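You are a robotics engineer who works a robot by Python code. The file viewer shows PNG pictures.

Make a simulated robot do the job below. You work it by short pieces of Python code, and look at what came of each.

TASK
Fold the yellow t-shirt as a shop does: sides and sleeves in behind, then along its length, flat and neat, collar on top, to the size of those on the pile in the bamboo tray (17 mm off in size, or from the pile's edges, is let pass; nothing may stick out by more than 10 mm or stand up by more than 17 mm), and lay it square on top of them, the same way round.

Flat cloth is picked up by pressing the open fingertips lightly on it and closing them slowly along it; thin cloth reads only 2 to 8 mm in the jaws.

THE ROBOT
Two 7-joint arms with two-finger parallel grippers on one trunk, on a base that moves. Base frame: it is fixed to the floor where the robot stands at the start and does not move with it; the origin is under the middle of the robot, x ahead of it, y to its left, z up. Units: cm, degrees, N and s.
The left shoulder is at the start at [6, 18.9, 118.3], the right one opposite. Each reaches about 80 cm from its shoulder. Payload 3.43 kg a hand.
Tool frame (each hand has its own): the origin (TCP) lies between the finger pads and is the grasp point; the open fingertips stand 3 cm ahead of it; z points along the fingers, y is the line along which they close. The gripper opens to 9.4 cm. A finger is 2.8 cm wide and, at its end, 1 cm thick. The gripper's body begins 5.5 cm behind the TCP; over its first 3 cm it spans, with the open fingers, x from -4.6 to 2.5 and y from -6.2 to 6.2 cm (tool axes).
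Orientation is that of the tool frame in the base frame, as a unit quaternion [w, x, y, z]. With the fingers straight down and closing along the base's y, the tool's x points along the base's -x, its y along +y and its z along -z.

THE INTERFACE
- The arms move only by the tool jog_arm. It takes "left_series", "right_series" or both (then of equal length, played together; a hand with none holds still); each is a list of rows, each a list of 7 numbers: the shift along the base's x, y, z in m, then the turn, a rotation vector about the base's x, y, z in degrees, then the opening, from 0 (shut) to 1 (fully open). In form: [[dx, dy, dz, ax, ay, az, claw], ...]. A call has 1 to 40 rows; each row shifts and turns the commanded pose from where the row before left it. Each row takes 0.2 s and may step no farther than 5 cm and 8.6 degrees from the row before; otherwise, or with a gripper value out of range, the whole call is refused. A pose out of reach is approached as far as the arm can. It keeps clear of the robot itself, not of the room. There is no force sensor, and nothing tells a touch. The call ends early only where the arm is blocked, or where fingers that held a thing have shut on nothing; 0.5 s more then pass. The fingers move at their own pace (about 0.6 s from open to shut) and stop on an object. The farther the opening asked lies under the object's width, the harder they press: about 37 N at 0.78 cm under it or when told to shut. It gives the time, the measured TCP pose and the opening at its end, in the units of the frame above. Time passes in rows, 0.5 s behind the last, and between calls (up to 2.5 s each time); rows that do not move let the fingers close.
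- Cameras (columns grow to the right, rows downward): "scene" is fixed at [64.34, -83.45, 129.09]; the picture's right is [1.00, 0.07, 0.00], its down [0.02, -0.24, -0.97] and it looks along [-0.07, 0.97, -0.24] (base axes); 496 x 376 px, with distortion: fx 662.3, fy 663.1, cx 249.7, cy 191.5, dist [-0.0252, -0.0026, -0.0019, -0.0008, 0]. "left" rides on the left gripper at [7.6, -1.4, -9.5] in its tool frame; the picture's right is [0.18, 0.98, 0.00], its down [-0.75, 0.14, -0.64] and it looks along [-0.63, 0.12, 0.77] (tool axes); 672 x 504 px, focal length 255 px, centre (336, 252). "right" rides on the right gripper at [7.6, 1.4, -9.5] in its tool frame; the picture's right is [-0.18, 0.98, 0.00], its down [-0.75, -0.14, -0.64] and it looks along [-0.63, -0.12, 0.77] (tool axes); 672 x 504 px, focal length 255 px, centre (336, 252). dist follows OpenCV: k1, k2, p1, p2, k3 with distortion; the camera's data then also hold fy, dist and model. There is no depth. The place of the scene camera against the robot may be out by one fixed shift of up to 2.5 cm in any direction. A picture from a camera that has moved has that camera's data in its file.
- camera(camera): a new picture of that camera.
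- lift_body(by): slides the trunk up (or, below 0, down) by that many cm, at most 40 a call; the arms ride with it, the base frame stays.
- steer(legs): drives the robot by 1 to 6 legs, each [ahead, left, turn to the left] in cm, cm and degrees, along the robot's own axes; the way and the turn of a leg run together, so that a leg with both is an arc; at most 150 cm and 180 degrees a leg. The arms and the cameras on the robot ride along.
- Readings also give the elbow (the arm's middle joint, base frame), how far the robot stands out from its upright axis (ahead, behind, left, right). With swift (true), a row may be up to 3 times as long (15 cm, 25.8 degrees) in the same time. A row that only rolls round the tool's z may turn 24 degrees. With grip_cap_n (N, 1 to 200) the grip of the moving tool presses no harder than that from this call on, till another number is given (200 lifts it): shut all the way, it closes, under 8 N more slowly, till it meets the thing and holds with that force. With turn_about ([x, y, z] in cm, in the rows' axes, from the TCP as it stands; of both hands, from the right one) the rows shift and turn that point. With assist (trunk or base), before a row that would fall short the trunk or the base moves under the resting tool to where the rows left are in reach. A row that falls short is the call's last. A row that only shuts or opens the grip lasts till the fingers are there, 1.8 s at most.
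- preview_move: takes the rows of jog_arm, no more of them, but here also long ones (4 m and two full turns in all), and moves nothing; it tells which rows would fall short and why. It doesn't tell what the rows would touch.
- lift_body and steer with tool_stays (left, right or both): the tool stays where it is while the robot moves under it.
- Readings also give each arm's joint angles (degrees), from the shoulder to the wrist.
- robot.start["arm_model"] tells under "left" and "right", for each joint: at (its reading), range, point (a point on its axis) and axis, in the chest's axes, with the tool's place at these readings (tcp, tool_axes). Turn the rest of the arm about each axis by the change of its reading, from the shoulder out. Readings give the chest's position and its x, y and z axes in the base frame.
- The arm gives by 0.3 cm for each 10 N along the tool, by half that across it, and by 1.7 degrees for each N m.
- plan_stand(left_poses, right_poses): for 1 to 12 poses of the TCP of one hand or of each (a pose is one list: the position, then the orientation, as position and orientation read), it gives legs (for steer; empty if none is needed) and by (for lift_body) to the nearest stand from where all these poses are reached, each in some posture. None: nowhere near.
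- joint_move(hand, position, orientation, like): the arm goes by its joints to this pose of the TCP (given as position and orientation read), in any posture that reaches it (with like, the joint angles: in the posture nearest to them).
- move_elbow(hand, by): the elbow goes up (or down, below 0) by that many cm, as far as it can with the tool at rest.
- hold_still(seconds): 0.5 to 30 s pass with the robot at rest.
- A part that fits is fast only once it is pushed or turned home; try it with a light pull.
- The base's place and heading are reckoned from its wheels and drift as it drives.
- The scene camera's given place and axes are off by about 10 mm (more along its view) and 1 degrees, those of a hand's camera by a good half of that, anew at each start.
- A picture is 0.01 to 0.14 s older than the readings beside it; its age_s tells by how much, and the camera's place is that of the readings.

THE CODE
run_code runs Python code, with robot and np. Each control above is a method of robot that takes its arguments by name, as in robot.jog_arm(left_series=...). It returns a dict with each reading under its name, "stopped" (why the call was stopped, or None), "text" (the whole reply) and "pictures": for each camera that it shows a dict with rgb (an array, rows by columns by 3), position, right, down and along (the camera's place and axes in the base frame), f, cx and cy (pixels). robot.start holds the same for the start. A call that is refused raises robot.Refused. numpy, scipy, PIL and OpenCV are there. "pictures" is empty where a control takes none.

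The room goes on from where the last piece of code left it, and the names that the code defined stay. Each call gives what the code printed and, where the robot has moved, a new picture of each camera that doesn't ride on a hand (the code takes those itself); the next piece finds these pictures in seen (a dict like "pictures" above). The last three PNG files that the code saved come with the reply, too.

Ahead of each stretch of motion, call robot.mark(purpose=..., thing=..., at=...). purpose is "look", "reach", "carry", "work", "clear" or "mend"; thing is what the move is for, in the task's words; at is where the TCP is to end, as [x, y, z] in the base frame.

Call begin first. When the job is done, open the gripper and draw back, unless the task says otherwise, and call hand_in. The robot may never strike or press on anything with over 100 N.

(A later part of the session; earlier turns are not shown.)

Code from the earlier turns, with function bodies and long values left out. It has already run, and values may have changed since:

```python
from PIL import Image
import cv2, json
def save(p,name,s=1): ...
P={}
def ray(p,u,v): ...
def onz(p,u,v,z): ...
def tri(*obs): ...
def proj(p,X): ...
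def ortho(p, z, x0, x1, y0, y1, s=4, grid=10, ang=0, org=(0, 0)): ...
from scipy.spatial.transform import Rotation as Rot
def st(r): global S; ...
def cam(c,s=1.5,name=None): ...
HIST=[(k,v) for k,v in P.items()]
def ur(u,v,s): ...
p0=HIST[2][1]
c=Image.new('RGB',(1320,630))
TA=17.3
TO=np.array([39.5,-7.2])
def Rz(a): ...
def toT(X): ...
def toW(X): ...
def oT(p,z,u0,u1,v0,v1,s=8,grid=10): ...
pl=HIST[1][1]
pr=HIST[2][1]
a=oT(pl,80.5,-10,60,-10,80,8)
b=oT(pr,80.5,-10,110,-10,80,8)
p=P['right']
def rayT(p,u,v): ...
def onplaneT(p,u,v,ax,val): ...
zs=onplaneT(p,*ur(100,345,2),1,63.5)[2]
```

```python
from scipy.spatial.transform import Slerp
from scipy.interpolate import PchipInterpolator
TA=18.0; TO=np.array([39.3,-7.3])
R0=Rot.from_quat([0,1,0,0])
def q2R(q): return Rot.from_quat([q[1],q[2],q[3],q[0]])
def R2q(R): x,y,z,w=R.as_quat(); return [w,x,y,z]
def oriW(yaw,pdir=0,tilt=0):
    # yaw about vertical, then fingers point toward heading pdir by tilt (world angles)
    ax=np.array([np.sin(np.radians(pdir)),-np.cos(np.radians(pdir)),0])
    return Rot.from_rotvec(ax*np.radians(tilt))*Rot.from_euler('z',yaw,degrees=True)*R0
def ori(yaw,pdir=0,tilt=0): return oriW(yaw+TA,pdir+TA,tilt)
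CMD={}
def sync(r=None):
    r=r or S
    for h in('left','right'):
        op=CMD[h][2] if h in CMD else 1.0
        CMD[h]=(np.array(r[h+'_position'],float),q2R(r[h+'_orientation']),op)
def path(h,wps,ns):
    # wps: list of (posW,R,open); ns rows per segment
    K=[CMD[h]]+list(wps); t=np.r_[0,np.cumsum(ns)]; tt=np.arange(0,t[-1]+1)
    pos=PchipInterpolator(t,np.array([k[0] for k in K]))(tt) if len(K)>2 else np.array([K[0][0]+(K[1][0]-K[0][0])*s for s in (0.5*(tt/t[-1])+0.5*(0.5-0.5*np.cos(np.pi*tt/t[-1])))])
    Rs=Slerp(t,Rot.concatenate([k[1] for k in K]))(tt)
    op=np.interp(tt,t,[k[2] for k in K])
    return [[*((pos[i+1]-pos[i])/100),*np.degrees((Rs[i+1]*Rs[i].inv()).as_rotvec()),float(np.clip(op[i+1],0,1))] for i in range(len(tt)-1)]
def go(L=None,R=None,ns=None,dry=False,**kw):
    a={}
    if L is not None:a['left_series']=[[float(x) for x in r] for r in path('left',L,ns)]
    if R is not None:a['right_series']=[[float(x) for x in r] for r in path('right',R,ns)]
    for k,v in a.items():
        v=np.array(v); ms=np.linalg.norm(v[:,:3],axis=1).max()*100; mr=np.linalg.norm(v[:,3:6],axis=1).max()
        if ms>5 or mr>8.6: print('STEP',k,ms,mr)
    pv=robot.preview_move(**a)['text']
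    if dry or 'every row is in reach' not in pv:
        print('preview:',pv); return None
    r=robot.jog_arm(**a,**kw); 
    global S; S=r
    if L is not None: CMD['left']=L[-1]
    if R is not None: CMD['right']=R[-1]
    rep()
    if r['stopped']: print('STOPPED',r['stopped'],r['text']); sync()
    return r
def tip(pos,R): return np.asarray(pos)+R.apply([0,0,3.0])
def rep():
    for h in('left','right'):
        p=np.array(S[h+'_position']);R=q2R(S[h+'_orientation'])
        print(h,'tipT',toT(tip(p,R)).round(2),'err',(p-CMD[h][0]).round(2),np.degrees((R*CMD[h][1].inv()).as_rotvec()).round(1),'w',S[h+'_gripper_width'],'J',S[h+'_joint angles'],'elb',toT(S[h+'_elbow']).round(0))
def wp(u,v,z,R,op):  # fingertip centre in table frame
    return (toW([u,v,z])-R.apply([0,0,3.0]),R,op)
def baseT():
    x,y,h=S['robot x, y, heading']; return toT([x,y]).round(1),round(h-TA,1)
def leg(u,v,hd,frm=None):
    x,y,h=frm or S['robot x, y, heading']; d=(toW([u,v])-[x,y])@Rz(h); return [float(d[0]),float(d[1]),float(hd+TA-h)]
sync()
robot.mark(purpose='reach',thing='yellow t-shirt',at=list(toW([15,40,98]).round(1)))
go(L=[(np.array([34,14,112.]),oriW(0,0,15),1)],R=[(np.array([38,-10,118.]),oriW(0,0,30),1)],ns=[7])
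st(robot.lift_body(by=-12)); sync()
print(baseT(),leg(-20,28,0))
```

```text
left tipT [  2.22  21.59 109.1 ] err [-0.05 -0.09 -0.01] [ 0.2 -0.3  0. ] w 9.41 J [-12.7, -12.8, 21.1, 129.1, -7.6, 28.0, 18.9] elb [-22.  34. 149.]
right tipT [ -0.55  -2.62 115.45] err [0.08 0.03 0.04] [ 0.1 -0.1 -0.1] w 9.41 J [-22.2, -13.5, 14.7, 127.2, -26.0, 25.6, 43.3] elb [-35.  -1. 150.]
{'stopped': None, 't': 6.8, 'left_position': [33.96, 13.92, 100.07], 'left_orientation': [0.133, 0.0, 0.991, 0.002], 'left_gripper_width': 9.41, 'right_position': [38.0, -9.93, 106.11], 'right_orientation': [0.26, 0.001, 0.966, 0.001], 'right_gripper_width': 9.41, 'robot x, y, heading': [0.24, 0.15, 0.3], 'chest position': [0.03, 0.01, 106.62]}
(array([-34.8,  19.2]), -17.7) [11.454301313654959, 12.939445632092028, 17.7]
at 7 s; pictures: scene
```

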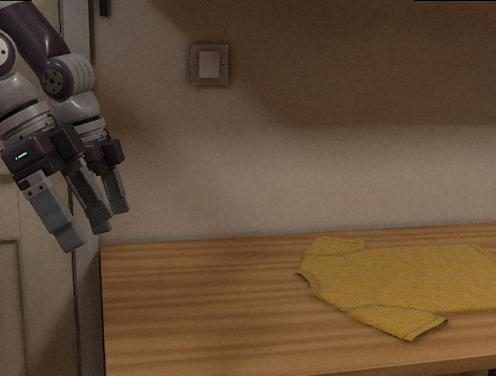

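```python
def leg(u,v,hd,frm=None):
    x,y,h=frm or S['robot x, y, heading']; d=(toW([u,v])-[x,y])@Rz(h); th=hd+TA-h
    if abs(th)>1e-3:
        d=(d@Rz(th/2))/np.sinc(np.radians(th/2)/np.pi)
    return [float(d[0]),float(d[1]),float(th)]
st(robot.lift_body(by=-4))
l=leg(-20,28,0);print(l)
st(robot.steer(legs=[l])); sync(); rep(); print(baseT(),S['stands out'])
cam('left',2);cam('right',2)
```

```text
{'stopped': None, 't': 8.0, 'left_position': [33.94, 13.88, 96.03], 'left_orientation': [0.133, 0.0, 0.991, 0.002], 'left_gripper_width': 9.41, 'right_position': [38.01, -9.98, 102.12], 'right_orientation': [0.26, 0.001, 0.966, 0.001], 'right_gripper_width': 9.41, 'robot x, y, heading': [0.24, 0.15, 0.3], 'chest position': [0.04, 0.02, 102.69]}
[13.361710311761977, 11.067126616795, 17.7]
{'stopped': None, 't': 9.8, 'left_position': [40.05, 35.98, 95.96], 'left_orientation': [0.129, -0.148, 0.98, 0.019], 'left_gripper_width': 9.41, 'right_position': [51.04, 14.37, 102.04], 'right_orientation': [0.256, -0.145, 0.955, 0.037], 'right_gripper_width': 9.41, 'robot x, y, heading': [11.34, 12.64, 16.9], 'chest position': [11.74, 12.64, 102.7]}
left tipT [14.86 40.92 93.06] err [0. 0. 0.] [0. 0. 0.] w 9.41 J [-12.4, -12.6, 21.1, 128.9, -6.9, 28.1, 18.1] elb [-12.  46. 133.]
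right tipT [19.36 16.95 99.44] err [0. 0. 0.] [0. 0. 0.] w 9.41 J [-22.3, -13.5, 15.1, 126.8, -26.1, 25.9, 43.4] elb [-14.   9. 134.]
(array([-20.4,  27.6]), -1.1) [41.0, 25.0, 27.0, 27.0]
at 10 s; pictures: scene, left.png, right.png
```

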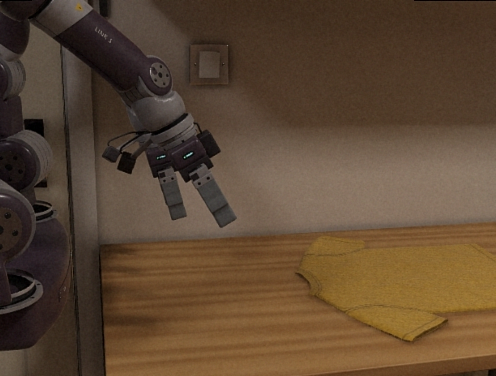

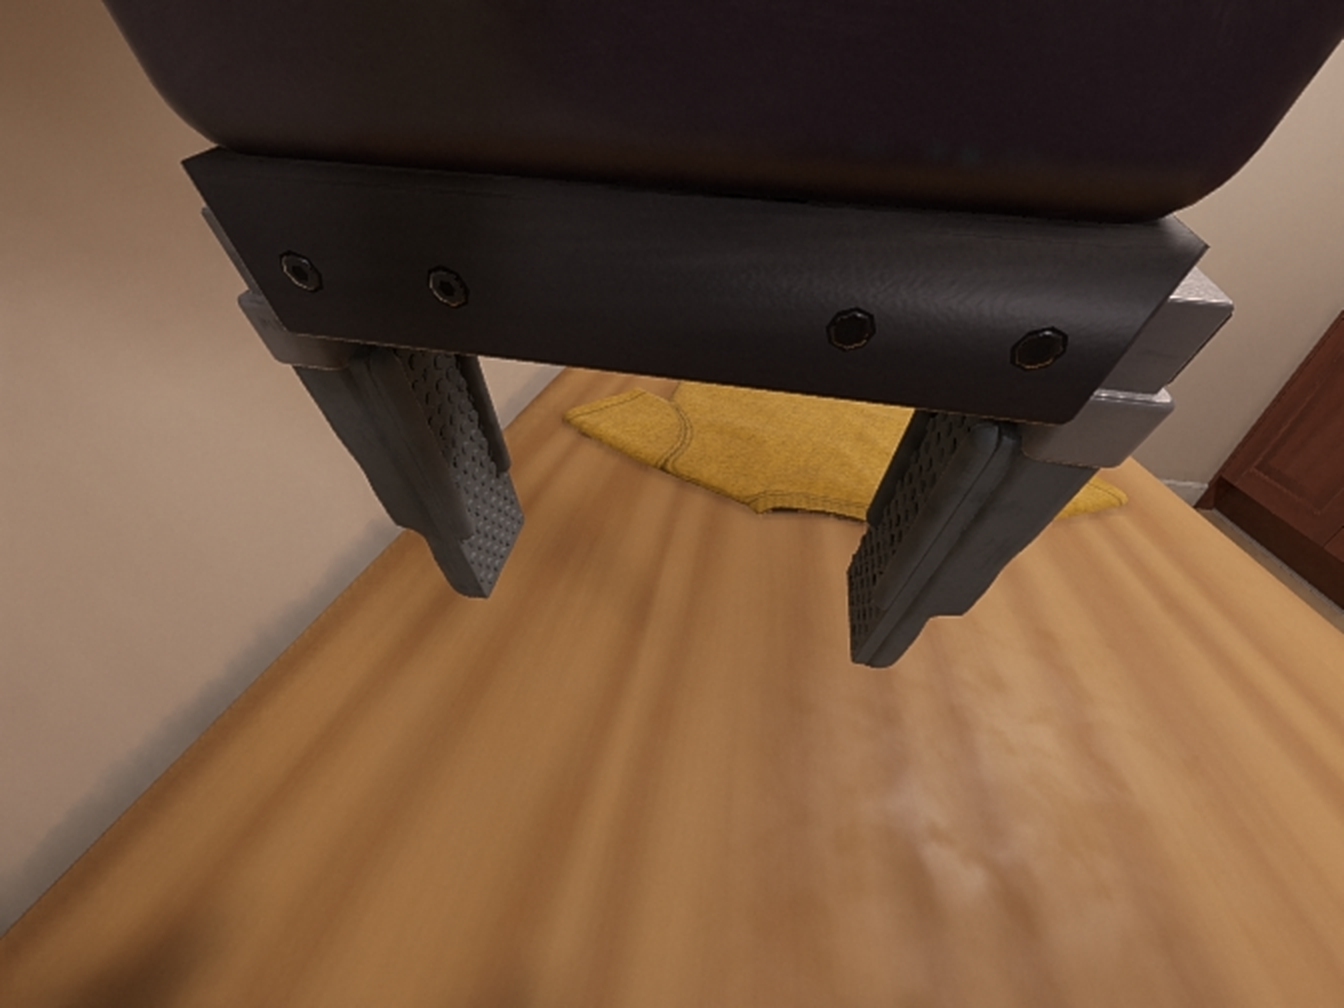

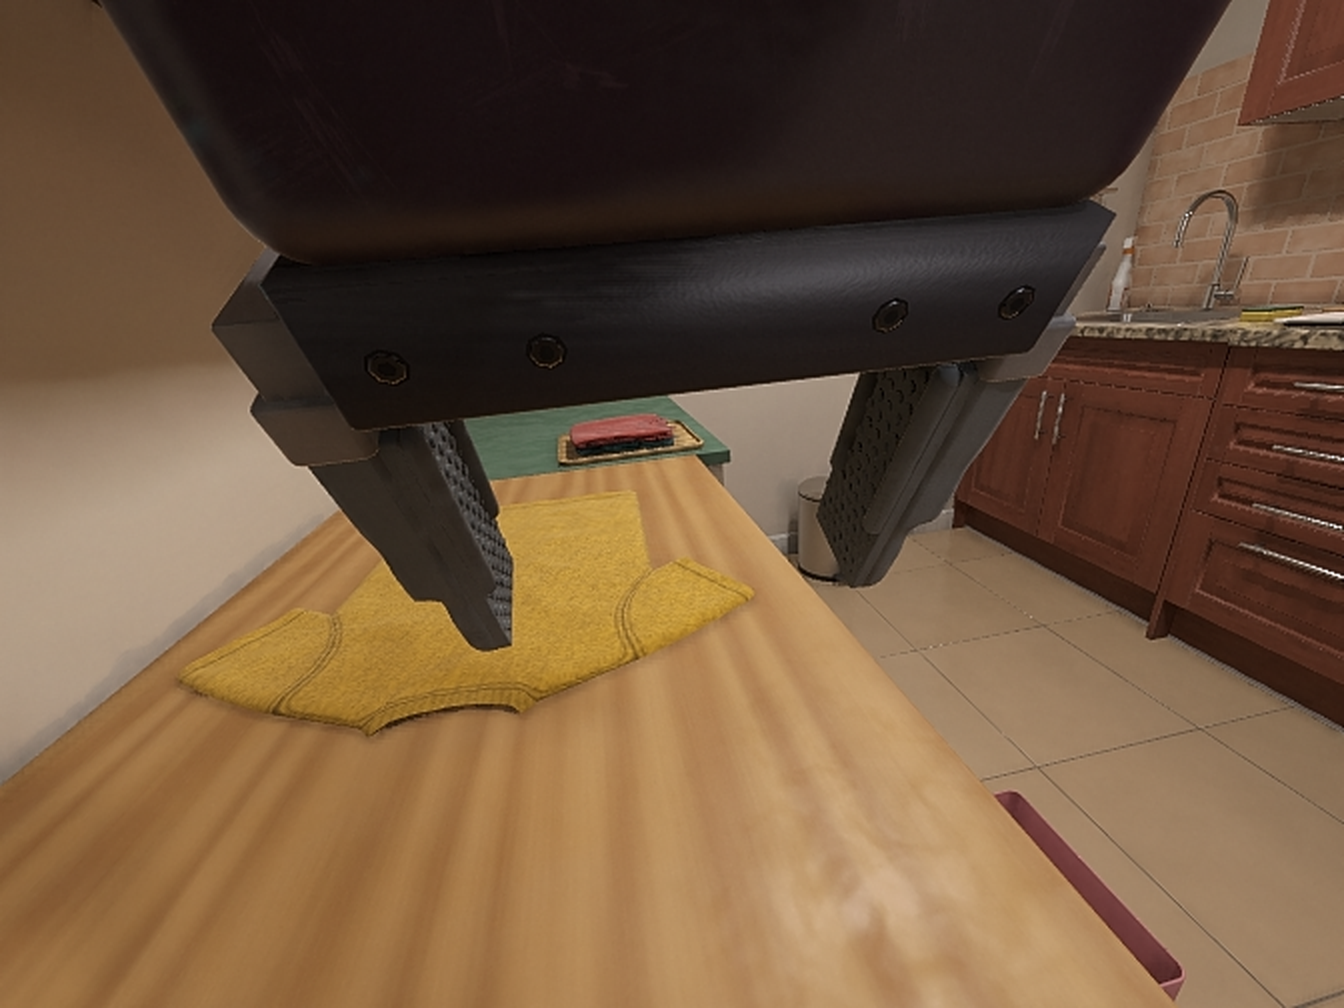

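```python
def camavg(c,n=6):
    ps=[robot.camera(camera=c)['pictures'][c] for i in range(n)]
    p=dict(ps[-1]); p['rgb']=np.mean([q['rgb'].astype(float) for q in ps],0).round().astype(np.uint8); P[c]=p; HIST.append((c,p)); return p
def crop(p,box,s,name,rot=True):
    im=Image.fromarray(p['rgb'])
    if rot: im=im.rotate(180)
    im.crop(box).resize((int((box[2]-box[0])*s),int((box[3]-box[1])*s)),Image.BICUBIC).save(name)
p=camavg('right'); pA=p
crop(p,(265,195,375,245),12,'pile.png')
Image.fromarray(oT(p,80.5,30,100,-5,70,12,5)).save('o1.png')
Image.fromarray(oT(P['left'],80.5,30,70,-5,70,12,5)).save('o2.png')
print(toT(p['position']))
```

```text
[  6.52584095  18.49879996 106.38      ]
at 10 s; pictures: pile.png, o1.png, o2.png
```

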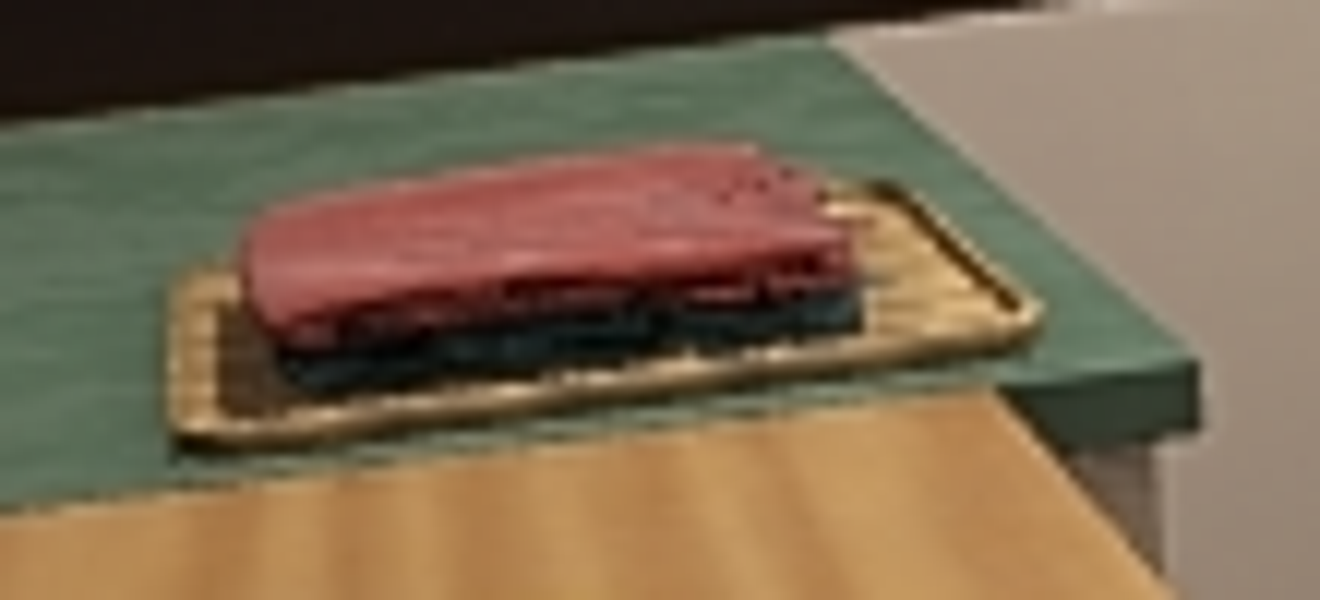

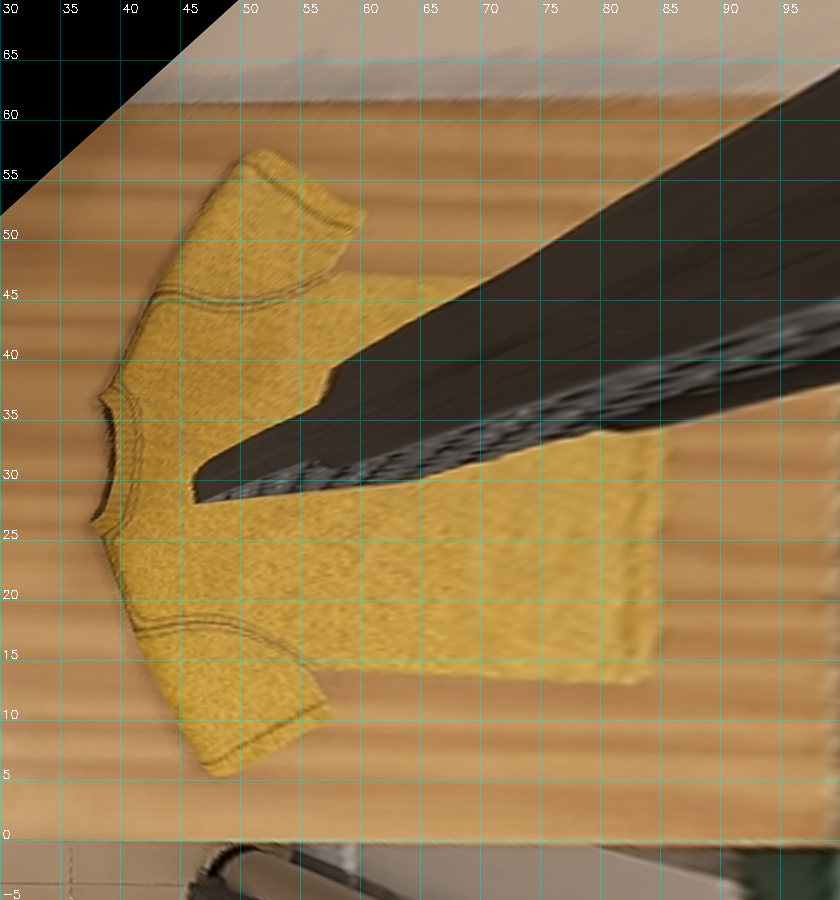

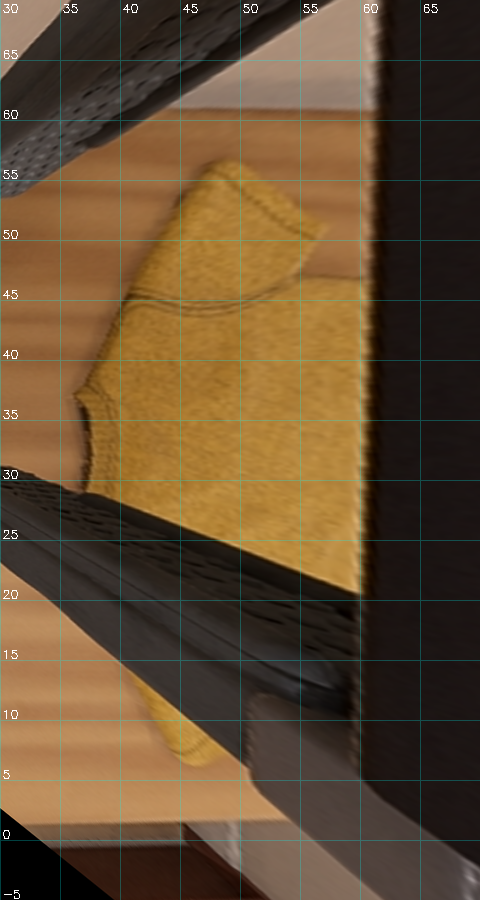

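```python
oL=ori(-24);oR=ori(21)
go(L=[wp(42.9,43.6,84,oL,1),wp(42.9,43.6,80.5,oL,1),wp(9.5,39.1,80.5,oL,1)],R=[wp(41.9,19.6,84,oR,1),wp(41.9,19.6,80.5,oR,1),wp(8.5,15.1,80.5,oR,1)],ns=[10,3,12],dry=True)
print(robot.preview_move(left_series=[[0.6,0.2,0,0,0,0,1]])['text'])
```

```text
STEP left_series 5.008182776998996 2.7545169285448523
preview: left hand would fall short: row 7, 8, 9, 10 (row 7: joint 6 at its end (1 is at the shoulder); short by 0.6 cm and 1.0 degrees; another posture of the arm reaches the last pose; with assist the robot looks for a place from which the rows are in reach)
right hand would fall short: row 8, 9, 10 (row 8: joint 6 at its end (1 is at the shoulder); short by 1.0 cm and 2.0 degrees; another posture of the arm reaches the last pose; with assist the robot looks for a place from which the rows are in reach)
left hand would fall short: row 1 (row 1: joint 6 at its end (1 is at the shoulder); short by 33.5 cm and 0.0 degrees; no clear posture reaches the last pose from here; it does with the base 45.0 cm ahead and 0.0 to the left; with assist the robot looks for a place from which the rows are in reach)
at 10 s; pictures: scene
```

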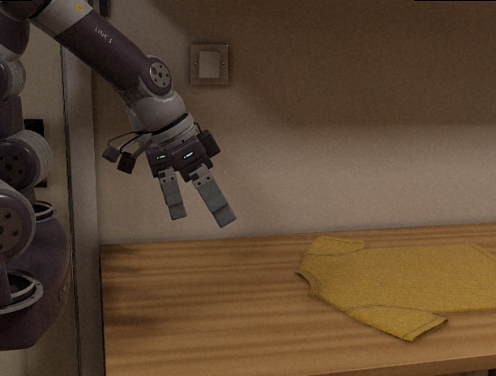

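```python
from scipy.optimize import least_squares
AM=robot.start['arm_model']
def fk(h,q):
    m=AM[h]; R=np.eye(3); t=np.zeros(3); pts=[]
    for i in range(7):
        a=np.array(m['axis'][i]);a=a/np.linalg.norm(a);p=np.array(m['point'][i])
        pts.append(R@p+t)
        Ri=Rot.from_rotvec(a*np.radians(q[i]-m['at'][i])).as_matrix()
        t=R@(p-Ri@p)+t; R=R@Ri
    return R@np.array(m['tcp'])+t, R@np.array(m['tool_axes']).T, np.array(pts)
def ik(h,posW,R,base,q0=None,marg=3):
    # base=(u,v,hd,z) table frame
    b=toW([base[0],base[1],base[3]]); Rb=Rot.from_euler('z',base[2]+TA,degrees=True)
    p=Rb.inv().apply(np.asarray(posW)-b); Rm=(Rb.inv()*R).as_matrix()
    rg=np.array(AM[h]['range']); lo=rg[:,0]+marg; hi=rg[:,1]-marg
    if q0 is None:
        sg=1 if h=='left' else -1
        yaw=np.degrees(np.arctan2(p[1]-sg*18.9,p[0]-6))*sg
        q0=np.array([yaw,25,20,85,0,30,-yaw],float)
    q0=np.clip(q0,lo+.01,hi-.01)
    def f(q):
        x,M,_=fk(h,q); return np.r_[x-p,30*Rot.from_matrix(M@Rm.T).as_rotvec(),0.0005*(q-q0)]
    r=least_squares(f,q0,bounds=(lo,hi),max_nfev=60)
    pts=toT(Rb.apply(fk(h,r.x)[2])+b)
    return float(np.linalg.norm(r.fun[:6])),r.x,pts
for zs in (99,103,108,114,120):
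    out=[]
    for tilt in (-45,-30,-15,0,15,30,45,60):
        ok=[]
        for r in np.arange(8,86,2):
            w=wp(6+r,18.9,80.5,ori(0,0,tilt),1)
            if ik('left',w[0],w[1],(0,0,0,zs))[0]<0.1: ok.append(r)
        out.append((tilt,int(min(ok)) if ok else None,int(max(ok)) if ok else None))
    print(zs,out)
```

```text
99 [(-45, 8, 10), (-30, 8, 20), (-15, 10, 34), (0, 16, 48), (15, 22, 62), (30, 26, 70), (45, 28, 74), (60, 18, 78)]
103 [(-45, 8, 14), (-30, 8, 24), (-15, 8, 38), (0, 14, 52), (15, 20, 62), (30, 22, 70), (45, 12, 74), (60, 20, 78)]
108 [(-45, 8, 18), (-30, 8, 28), (-15, 8, 40), (0, 8, 54), (15, 12, 64), (30, 8, 70), (45, 14, 74), (60, 22, 76)]
114 [(-45, 8, 20), (-30, 8, 32), (-15, 8, 42), (0, 8, 54), (15, 8, 64), (30, 8, 68), (45, 14, 72), (60, 22, 74)]
120 [(-45, 8, 22), (-30, 8, 32), (-15, 8, 44), (0, 8, 54), (15, 8, 62), (30, 8, 66), (45, 12, 70), (60, 20, 72)]
at 10 s; pictures: none, as the robot has not moved
```

```python
oL=ori(-24,-24,12);oR=ori(21,21,12)
go(L=[wp(42.9,43.6,85,oL,1),wp(42.9,43.6,80.5,oL,1),wp(9.5,39.1,80.5,oL,1)],R=[wp(41.9,19.6,85,oR,1),wp(41.9,19.6,80.5,oR,1),wp(8.5,15.1,80.5,oR,1)],ns=[10,3,14],dry=True)
robot.mark(purpose='reach',thing='yellow t-shirt',at=list(wp(42.9,43.6,81,oL,1)[0].round(1)))
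go(L=[wp(42.9,43.6,85,oL,1)],R=[wp(41.9,19.6,85,oR,1)],ns=[10])
cam('left',2);cam('right',2)
```

```text
preview: every row is in reach
left tipT [42.76 43.56 85.05] err [-0.13 -0.09  0.05] [ 0.1 -0.1  0.3] w 9.41 J [-0.1, 47.8, 9.1, 64.1, 6.1, 47.8, -26.6] elb [ 13.  46. 119.]
right tipT [41.75 19.57 85.03] err [-0.13 -0.09  0.03] [ 0.2  0.1 -0.1] w 9.41 J [-10.9, 50.6, 4.3, 66.1, 3.4, 47.2, -12.8] elb [ 12.  13. 119.]
at 12 s; pictures: scene, left.png, right.png
```

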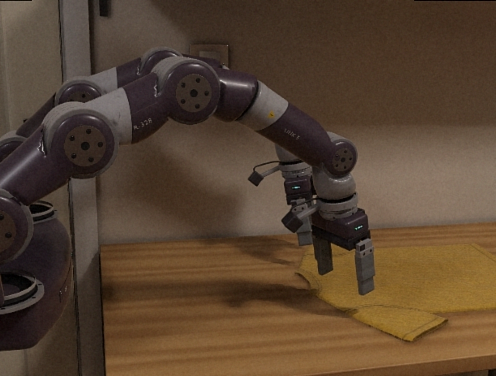

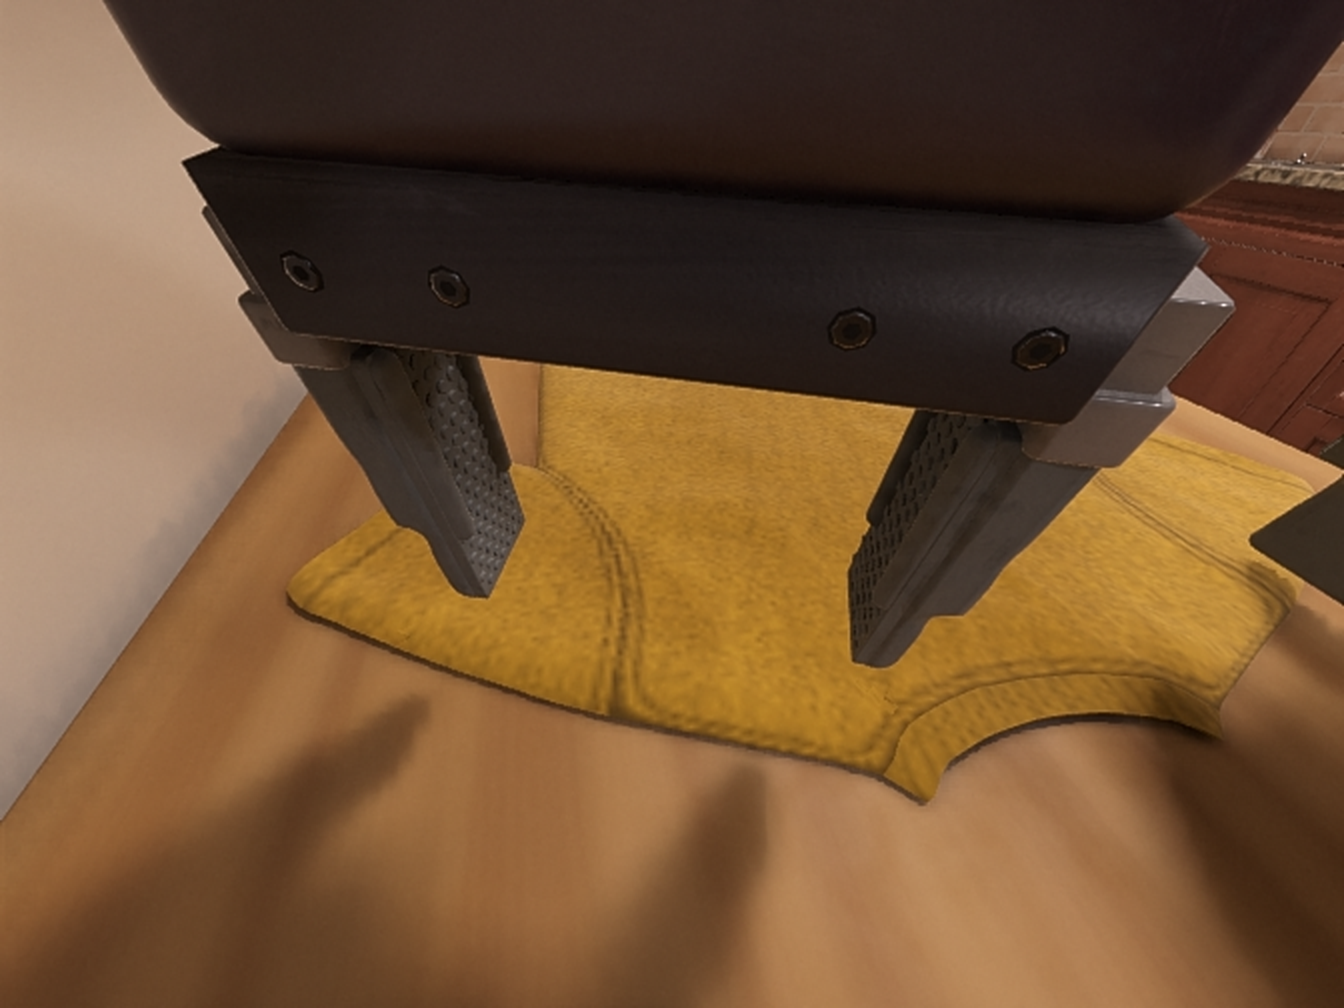

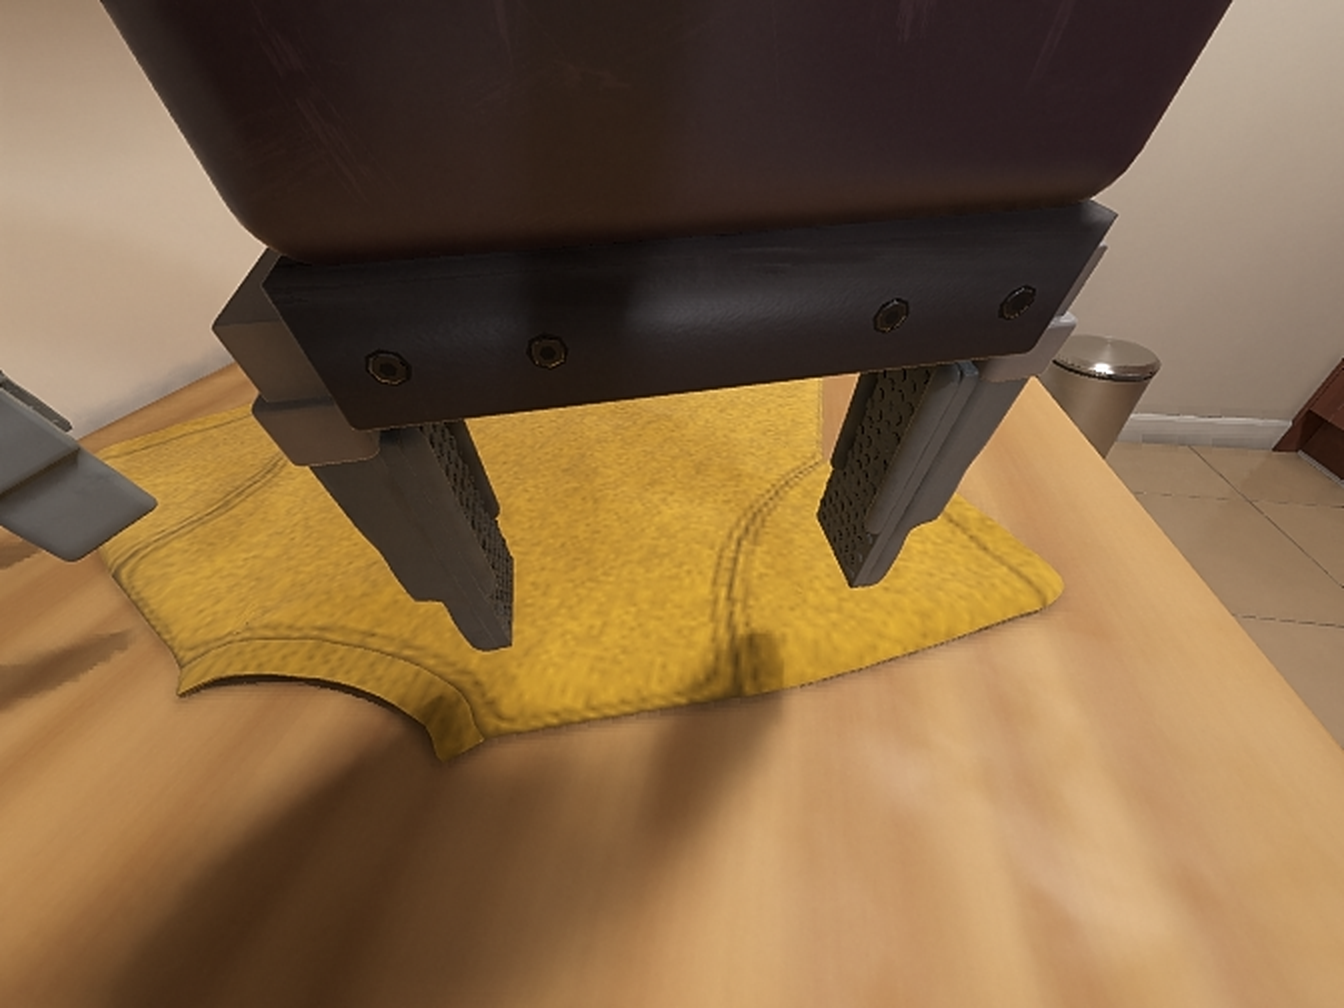

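```python
pL3=camavg('left');pR3=camavg('right')
print([(i,c,toT(p['position']).round(0).tolist()) for i,(c,p) in enumerate(HIST)])
a=oT(pL3,80.5,30,70,0,65,14,5);b=oT(pR3,80.5,30,70,0,65,14,5)
Image.fromarray(np.hstack([a,b])).save('o1.png')
for h,p in(('left',pL3),('right',pR3)):
    T=np.array(S[h+'_position']);R=q2R(S[h+'_orientation'])
    print(h,R.inv().apply(p['position']-T).round(3),[R.inv().apply(p[k]).round(4) for k in('right','down','along')])
    im=cv2.resize(p['rgb'],None,fx=4,fy=4,interpolation=cv2.INTER_CUBIC)
    for x in(-1.4,1.4):
        for y in(-4.7,4.7):
            uv=(proj(p,T+R.apply([x,y,3]))+0.5)*4-0.5; cv2.circle(im,tuple(int(a) for a in uv),4,(255,0,0),-1)
    Image.fromarray(im[560:1160,800:1900]).rotate(180).save(h+'.png')
```

```text
[(0, 'scene', [0.0, -80.0, 129.0]), (1, 'left', [-6.0, 39.0, 119.0]), (2, 'right', [-8.0, 15.0, 123.0]), (3, 'right', [-7.0, 14.0, 127.0]), (4, 'left', [-6.0, 39.0, 119.0]), (5, 'left', [4.0, 40.0, 103.0]), (6, 'right', [7.0, 18.0, 106.0]), (7, 'right', [7.0, 18.0, 106.0]), (8, 'left', [33.0, 46.0, 96.0]), (9, 'right', [32.0, 17.0, 96.0]), (10, 'left', [33.0, 46.0, 96.0]), (11, 'right', [32.0, 17.0, 96.0])]
left [ 7.654 -1.415 -9.421] [array([ 0.1828,  0.9831, -0.0016]), array([-0.7528,  0.1389, -0.6435]), array([-0.6324,  0.1188,  0.7655])]
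right [ 7.674  1.355 -9.439] [array([-0.1852,  0.9827, -0.0015]), array([-0.7523, -0.1428, -0.6431]), array([-0.6322, -0.118 ,  0.7657])]
at 12 s; pictures: o1.png, left.png, right.png
```

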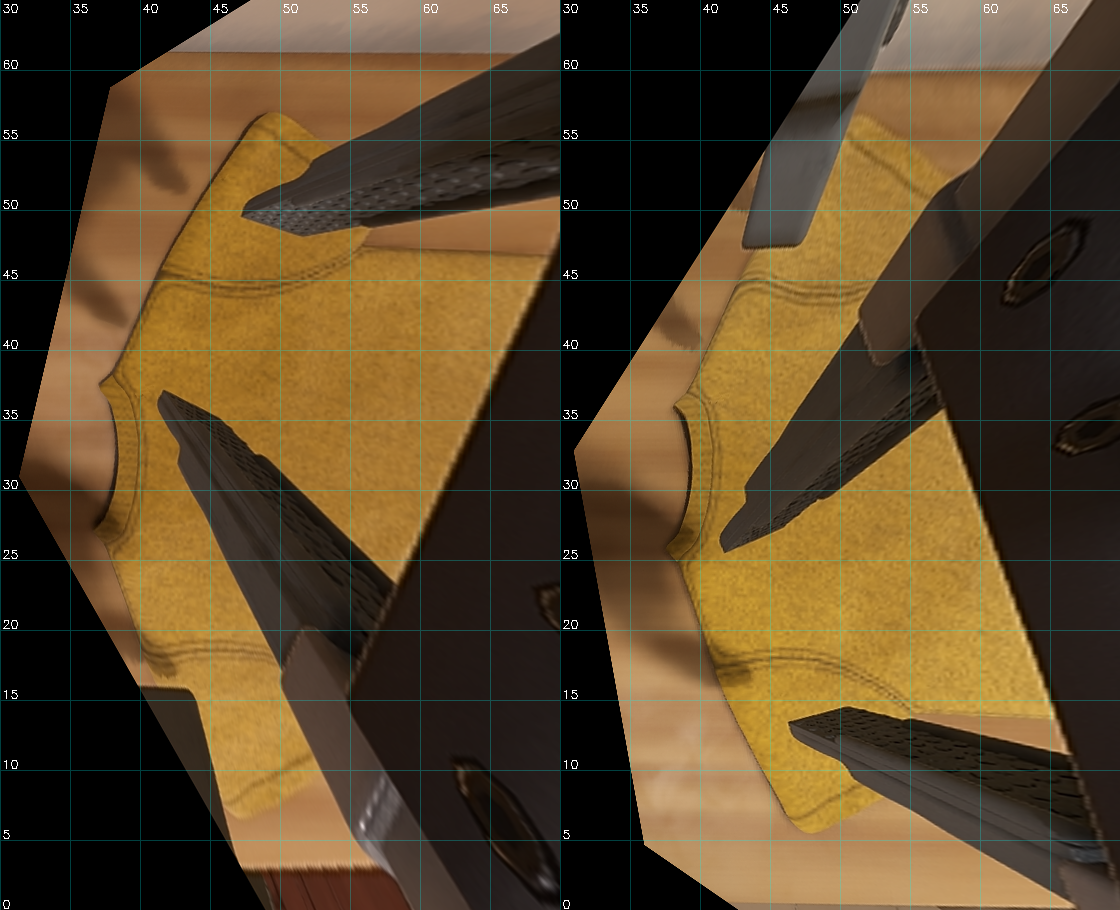

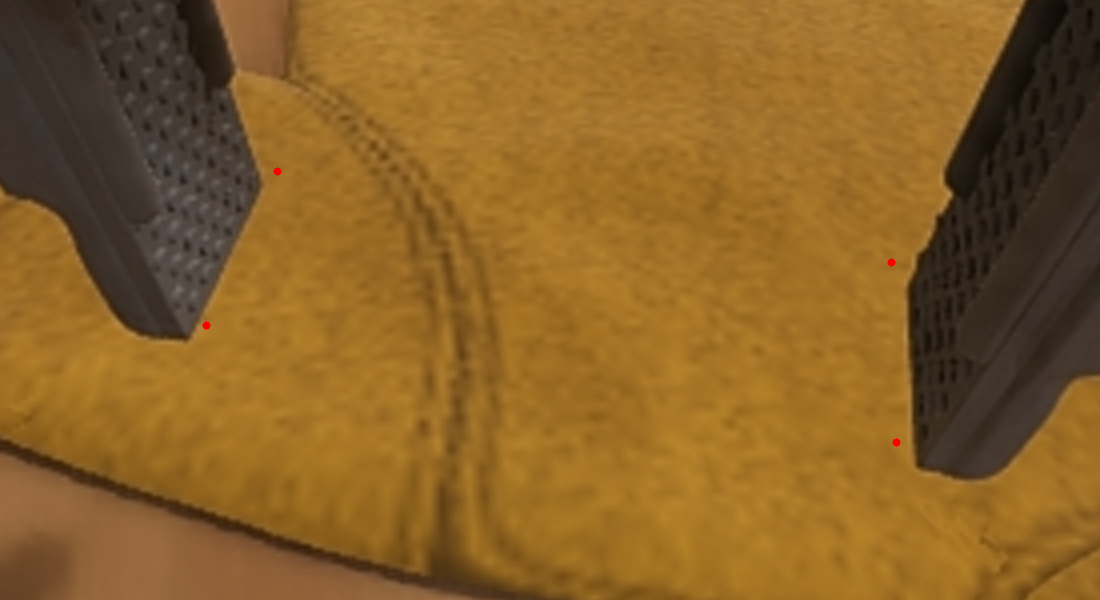

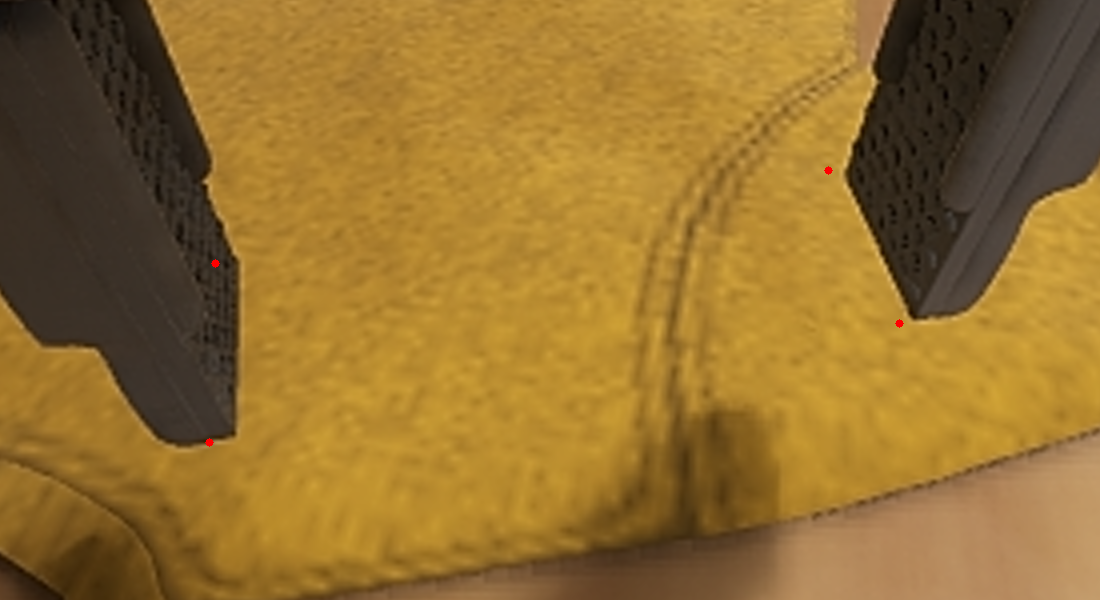

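```python
NOM={}
for h,sg in(('left',1),('right',-1)):
    r=np.array([0.1848*sg,0.9828,0]);a=np.array([-0.6316,0.1188*sg,0.7661]);a/=np.linalg.norm(a);r-=a*(r@a);r/=np.linalg.norm(r);d=np.cross(a,r)
    NOM[h]=(np.array([7.65,-1.4*sg,-9.45]),np.stack([r,d,a],1))
# gripper masks (open), in 2x rotated px
MP={'left':[(90,0),(175,165),(235,350),(390,540),(475,612),(505,605),(535,520),(490,368),(900,418),(838,570),(845,675),(900,678),(980,622),(1130,478),(1185,410),(1245,300),(1230,200),(1344,60),(1344,0)],
    'right':[(90,0),(255,255),(200,325),(280,475),(400,612),(470,662),(522,655),(520,545),(475,428),(845,385),(808,520),(845,598),(890,595),(1040,385),(1085,320),(1125,210),(1245,0)]}
MASK={}
for h in MP:
    m=np.full((504,672),255,np.uint8);cv2.fillPoly(m,[np.array([ur(u,v,2) for u,v in MP[h]]).round().astype(np.int32)],0);MASK[h]=cv2.erode(m,np.ones((5,5)))
def corr(c,p,x,bo=None):
    q=dict(p);M=np.stack([p['right'],p['down'],p['along']],1)
    pos=np.array(p['position'])+M@x[:3];M=M@Rot.from_rotvec(np.radians(x[3:6])).as_matrix()
    if bo is not None:
        Rb=Rot.from_euler('z',bo[2],degrees=True).as_matrix();pos=Rb@pos+[bo[0],bo[1],0];M=Rb@M
    q['position']=pos;q['right'],q['down'],q['along']=M.T;return q
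def prep(c,p,z,box,s):
    g=oT(p,z,*box,s,0).astype(np.float32); yel=((g[...,2]<0.42*g[...,0])&(g[...,1]>0.62*g[...,0]))
    g=g[...,:2].mean(2);g=cv2.GaussianBlur(g,(0,0),s*0.12)/(cv2.GaussianBlur(g,(0,0),s*0.7)+1)
    q=dict(p);q['rgb']=np.dstack([MASK[c]]*3) if c in MASK else np.full_like(p['rgb'],255)
    return g,oT(q,z,*box,s,0)[...,0]>250,yel
def match(i,j,z,box,s=8,w=2.5,sr=3,step=2.5,thr=0.55,views=None):
    (ci,pi),(cj,pj)=(views or HIST)[i],(views or HIST)[j]
    a,ma,ya=prep(ci,pi,z,box,s);b,mb,yb=prep(cj,pj,z,box,s);W=int(w*s);SR=int(sr*s);out=[]
    for y in range(W+SR,a.shape[0]-W-SR,int(step*s)):
        for x in range(W+SR,a.shape[1]-W-SR,int(step*s)):
            if not ma[y-W:y+W+1,x-W:x+W+1].all() or ya[y-W:y+W+1,x-W:x+W+1].mean()<0.45: continue
            r=cv2.matchTemplate(b[y-W-SR:y+W+SR+1,x-W-SR:x+W+SR+1],a[y-W:y+W+1,x-W:x+W+1],cv2.TM_CCOEFF_NORMED)
            _,mx,_,(xx,yy)=cv2.minMaxLoc(r)
            if mx<thr or xx in(0,2*SR) or yy in(0,2*SR):continue
            r2=r.copy();r2[max(0,yy-4):yy+5,max(0,xx-4):xx+5]=-1
            if r2.max()>mx-0.1:continue
            dx=xx-SR+0.5*(r[yy,xx-1]-r[yy,xx+1])/(r[yy,xx-1]-2*mx+r[yy,xx+1]);dy=yy-SR+0.5*(r[yy-1,xx]-r[yy+1,xx])/(r[yy-1,xx]-2*mx+r[yy+1,xx])
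            X,Y=int(x+dx),int(y+dy)
            if not mb[Y-W:Y+W+1,X-W:X+W+1].all():continue
            A=toW([box[0]+x/s,box[3]-y/s,z]);B=toW([box[0]+(x+dx)/s,box[3]-(y+dy)/s,z])
            out.append((i,j,proj(pi,A),proj(pj,B)))
    return out
ids=[1,2,3,5,7,10,11];MM=[]
for a_ in ids:
    for b_ in ids:
        if a_<b_:
            m=match(a_,b_,80.5,(28,92,-2,66));MM+=m;print((a_,b_,len(m)),end=' ')
```

```text
(1, 2, 10) (1, 3, 2) (1, 5, 12) (1, 7, 7) (1, 10, 4) (1, 11, 3) (2, 3, 40) (2, 5, 41) (2, 7, 42) (2, 10, 21) (2, 11, 6) (3, 5, 39) (3, 7, 116) (3, 10, 23) (3, 11, 25) (5, 7, 42) (5, 10, 22) (5, 11, 4) (7, 10, 13) (7, 11, 28) (10, 11, 2)
at 12 s; pictures: none, as the robot has not moved
```

```python
def c4(a,b): return ((1899-a+0.5)/4-0.5,(1159-b+0.5)/4-0.5)
TIPS={'left':[c4(190,339),c4(262,183),c4(917,467),c4(909,283)],'right':[c4(235,436),c4(238,258),c4(917,318),c4(846,177)]}
SCR={'left':[ur(*a,2) for a in[(300,272),(447,287),(850,329),(1039,348)]],'right':[ur(*a,2) for a in[(387,368),(546,351),(890,315),(1017,302)]]}
def nomcam(h): return dict(position=NOM[h][0],right=NOM[h][1][:,0],down=NOM[h][1][:,1],along=NOM[h][1][:,2],f=254.8,cx=335.5,cy=251.5)
def rays(p,UV):
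    UV=np.asarray(UV);d=np.outer((UV[:,0]-p['cx'])/p['f'],p['right'])+np.outer((UV[:,1]-p['cy'])/p['f'],p['down'])+p['along'];return d
def onzs(p,UV,z):
    d=rays(p,UV);return p['position']+d*((z-p['position'][2])/d[:,2])[:,None]
from collections import defaultdict
G=defaultdict(list)
for i,j,a,b in MM:G[(i,j)].append((a,b))
G={k:(np.array([a for a,b in v]),np.array([b for a,b in v])) for k,v in G.items()}
def unpack(x):
    X={'left':x[:6],'right':x[6:12]};V={}
    for n,i in enumerate(ids):
        c,p=HIST[i];p=dict(p);p['cx']=335.5;p['cy']=251.5
        q=corr(c,p,X[c],x[13:16] if i<5 else None);q=corr(c,q,x[23+6*n:29+6*n]);V[i]=q
    return X,V
def res(x):
    X,V=unpack(x);r=[]
    for (i,j),(A,B) in G.items():
        r.append(((proj(V[j],onzs(V[i],A,x[12]))-B)*0.5+(B*0)).ravel()/0.5*min(1,np.sqrt(15/len(A))))
    hw,ty,tz,sx,s1,s2,sz=x[16:23]
    for h in X:
        q=corr(h,nomcam(h),X[h])
        r.append((proj(q,[[hw,ty,tz],[-hw,ty,tz],[hw,-ty,tz],[-hw,-ty,tz]])-TIPS[h]).ravel()/0.5)
        r.append((proj(q,[[sx,s1,sz],[sx,s2,sz],[sx,-s2,sz],[sx,-s1,sz]])-SCR[h]).ravel()/0.7)
        r.append(X[h]/[.4,.4,.4,.6,.6,.6])
    r.append(x[13:16]/[.5,.5,.5]);r.append([(hw-1.4)/.1,(ty-4.7)/.15,(tz-3)/.05]);r.append(x[23:]/np.tile([.15,.15,.15,.15,.15,.15],len(ids)))
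    return np.concatenate(r)
x0=np.zeros(23+6*len(ids));x0[12]=80.5;x0[16:23]=[1.4,4.7,3,2.5,4.3,2.5,-6]
sol=least_squares(res,x0,loss='soft_l1');x=sol.x
np.set_printoptions(suppress=True,linewidth=160)
print(x[:12].round(2),x[12:16].round(2),x[16:23].round(2));print(x[23:].reshape(-1,6).round(2));print(np.median(abs(res(x))),np.sqrt(np.diag(np.linalg.inv(sol.jac.T@sol.jac)))[:16].round(2))
XC={'left':x[:6].copy(),'right':x[6:12].copy()}
def cc(c,p):
    p=dict(p);p['cx']=335.5;p['cy']=251.5;return corr(c,p,XC[c])
a=oT(cc('left',pL3),x[12],30,70,0,65,14,5);b=oT(cc('right',pR3),x[12],30,70,0,65,14,5)
Image.fromarray(np.hstack([a,b])).save('o1.png')
```

```text
[ 0.03  0.3   0.65  0.71 -0.2  -0.1   0.31  0.35 -0.25  1.45 -0.22 -0.36] [79.94  0.49 -0.1   0.03] [ 1.35  4.75  3.01  2.16  3.96  2.17 -6.29]
[[ 0.04  0.21 -0.04 -0.12  0.05 -0.14]
 [-0.04 -0.11 -0.09 -0.01 -0.21 -0.15]
 [-0.03  0.02  0.13 -0.1  -0.16 -0.24]
 [-0.08  0.4   0.08 -0.03  0.13  0.18]
 [-0.14 -0.11  0.09  0.04 -0.08 -0.09]
 [ 0.35 -0.06 -0.07  0.28 -0.4  -0.1 ]
 [ 0.03 -0.23 -0.11  0.61  0.25  0.24]]
0.13463082574276952 [0.03 0.07 0.24 0.17 0.13 0.1  0.04 0.06 0.26 0.17 0.15 0.13 0.25 0.26 0.25 0.2 ]
at 12 s; pictures: o1.png
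```

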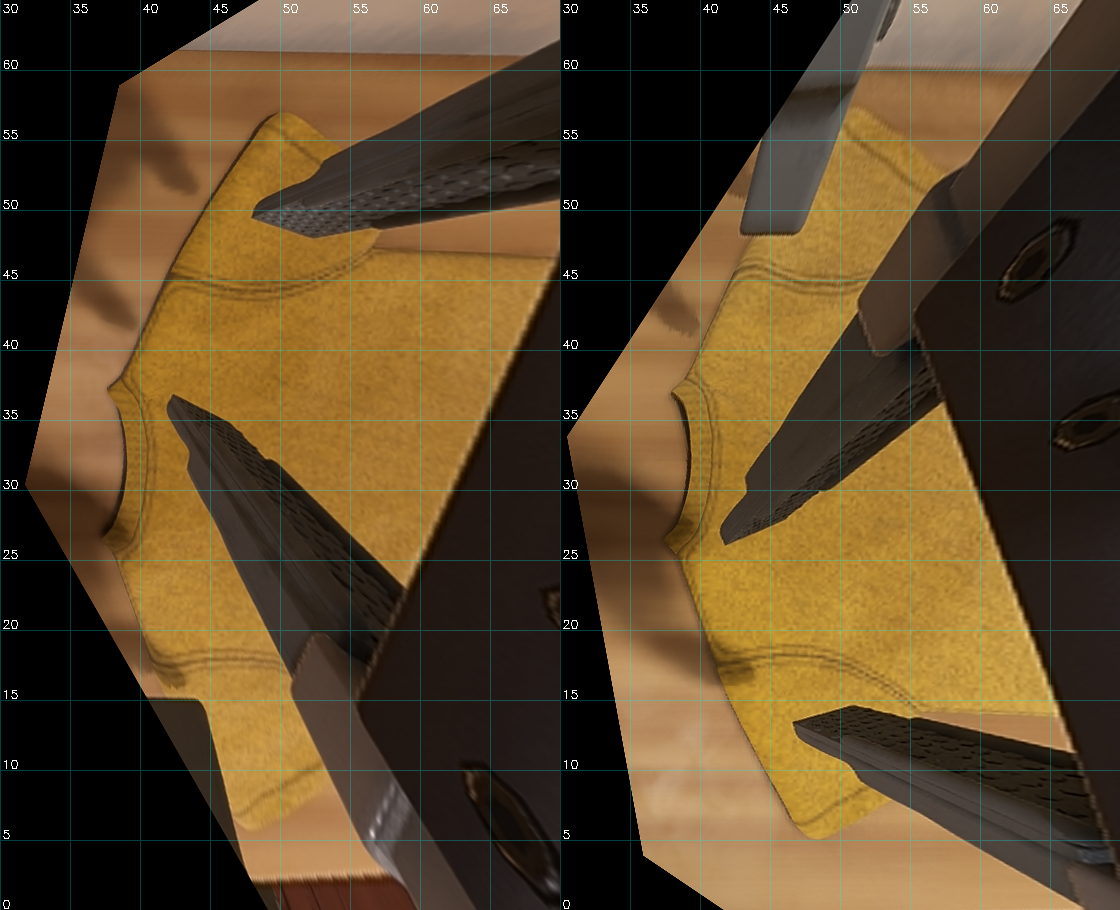

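```python
for z,n in((80.8,4),(80.3,1),(79.9,1)):
    go(L=[wp(43.6,43.5,z,oL,1)],R=[wp(42.6,19.6,z,oR,1)],ns=[n])
cam('left',1.5);cam('right',1.5)
```

```text
left tipT [43.45 43.4  80.89] err [-0.11 -0.15  0.09] [ 0.1 -0.1  0.3] w 9.41 J [-0.2, 52.5, 10.2, 61.8, 6.4, 44.2, -26.9] elb [ 14.  46. 117.]
right tipT [42.45 19.6  80.79] err [-0.14 -0.06 -0.01] [ 0.4  0.1 -0.1] w 9.41 J [-10.9, 55.3, 5.6, 63.7, 3.7, 43.5, -13.1] elb [ 14.  13. 116.]
left tipT [43.47 43.48 80.41] err [-0.12 -0.07  0.11] [ 0.1 -0.1  0.3] w 9.41 J [-0.2, 53.0, 10.4, 61.6, 6.5, 43.8, -27.0] elb [ 15.  46. 116.]
right tipT [42.47 19.62 80.38] err [-0.13 -0.03  0.08] [ 0.3  0.  -0.2] w 9.41 J [-10.9, 55.7, 5.8, 63.6, 3.6, 43.1, -13.1] elb [ 14.  13. 116.]
left tipT [43.4  43.46 80.22] err [-0.18 -0.11  0.32] [ 0.1 -0.2  0.3] w 9.38 J [-0.2, 53.3, 10.5, 61.4, 6.6, 43.5, -27.2] elb [ 15.  46. 116.]
right tipT [42.46 19.63 80.34] err [-0.15 -0.02  0.44] [ 0.2 -0.2 -0.2] w 9.38 J [-10.9, 55.8, 5.8, 63.4, 3.4, 42.8, -12.9] elb [ 14.  13. 116.]
at 16 s; pictures: scene, left.png, right.png
```

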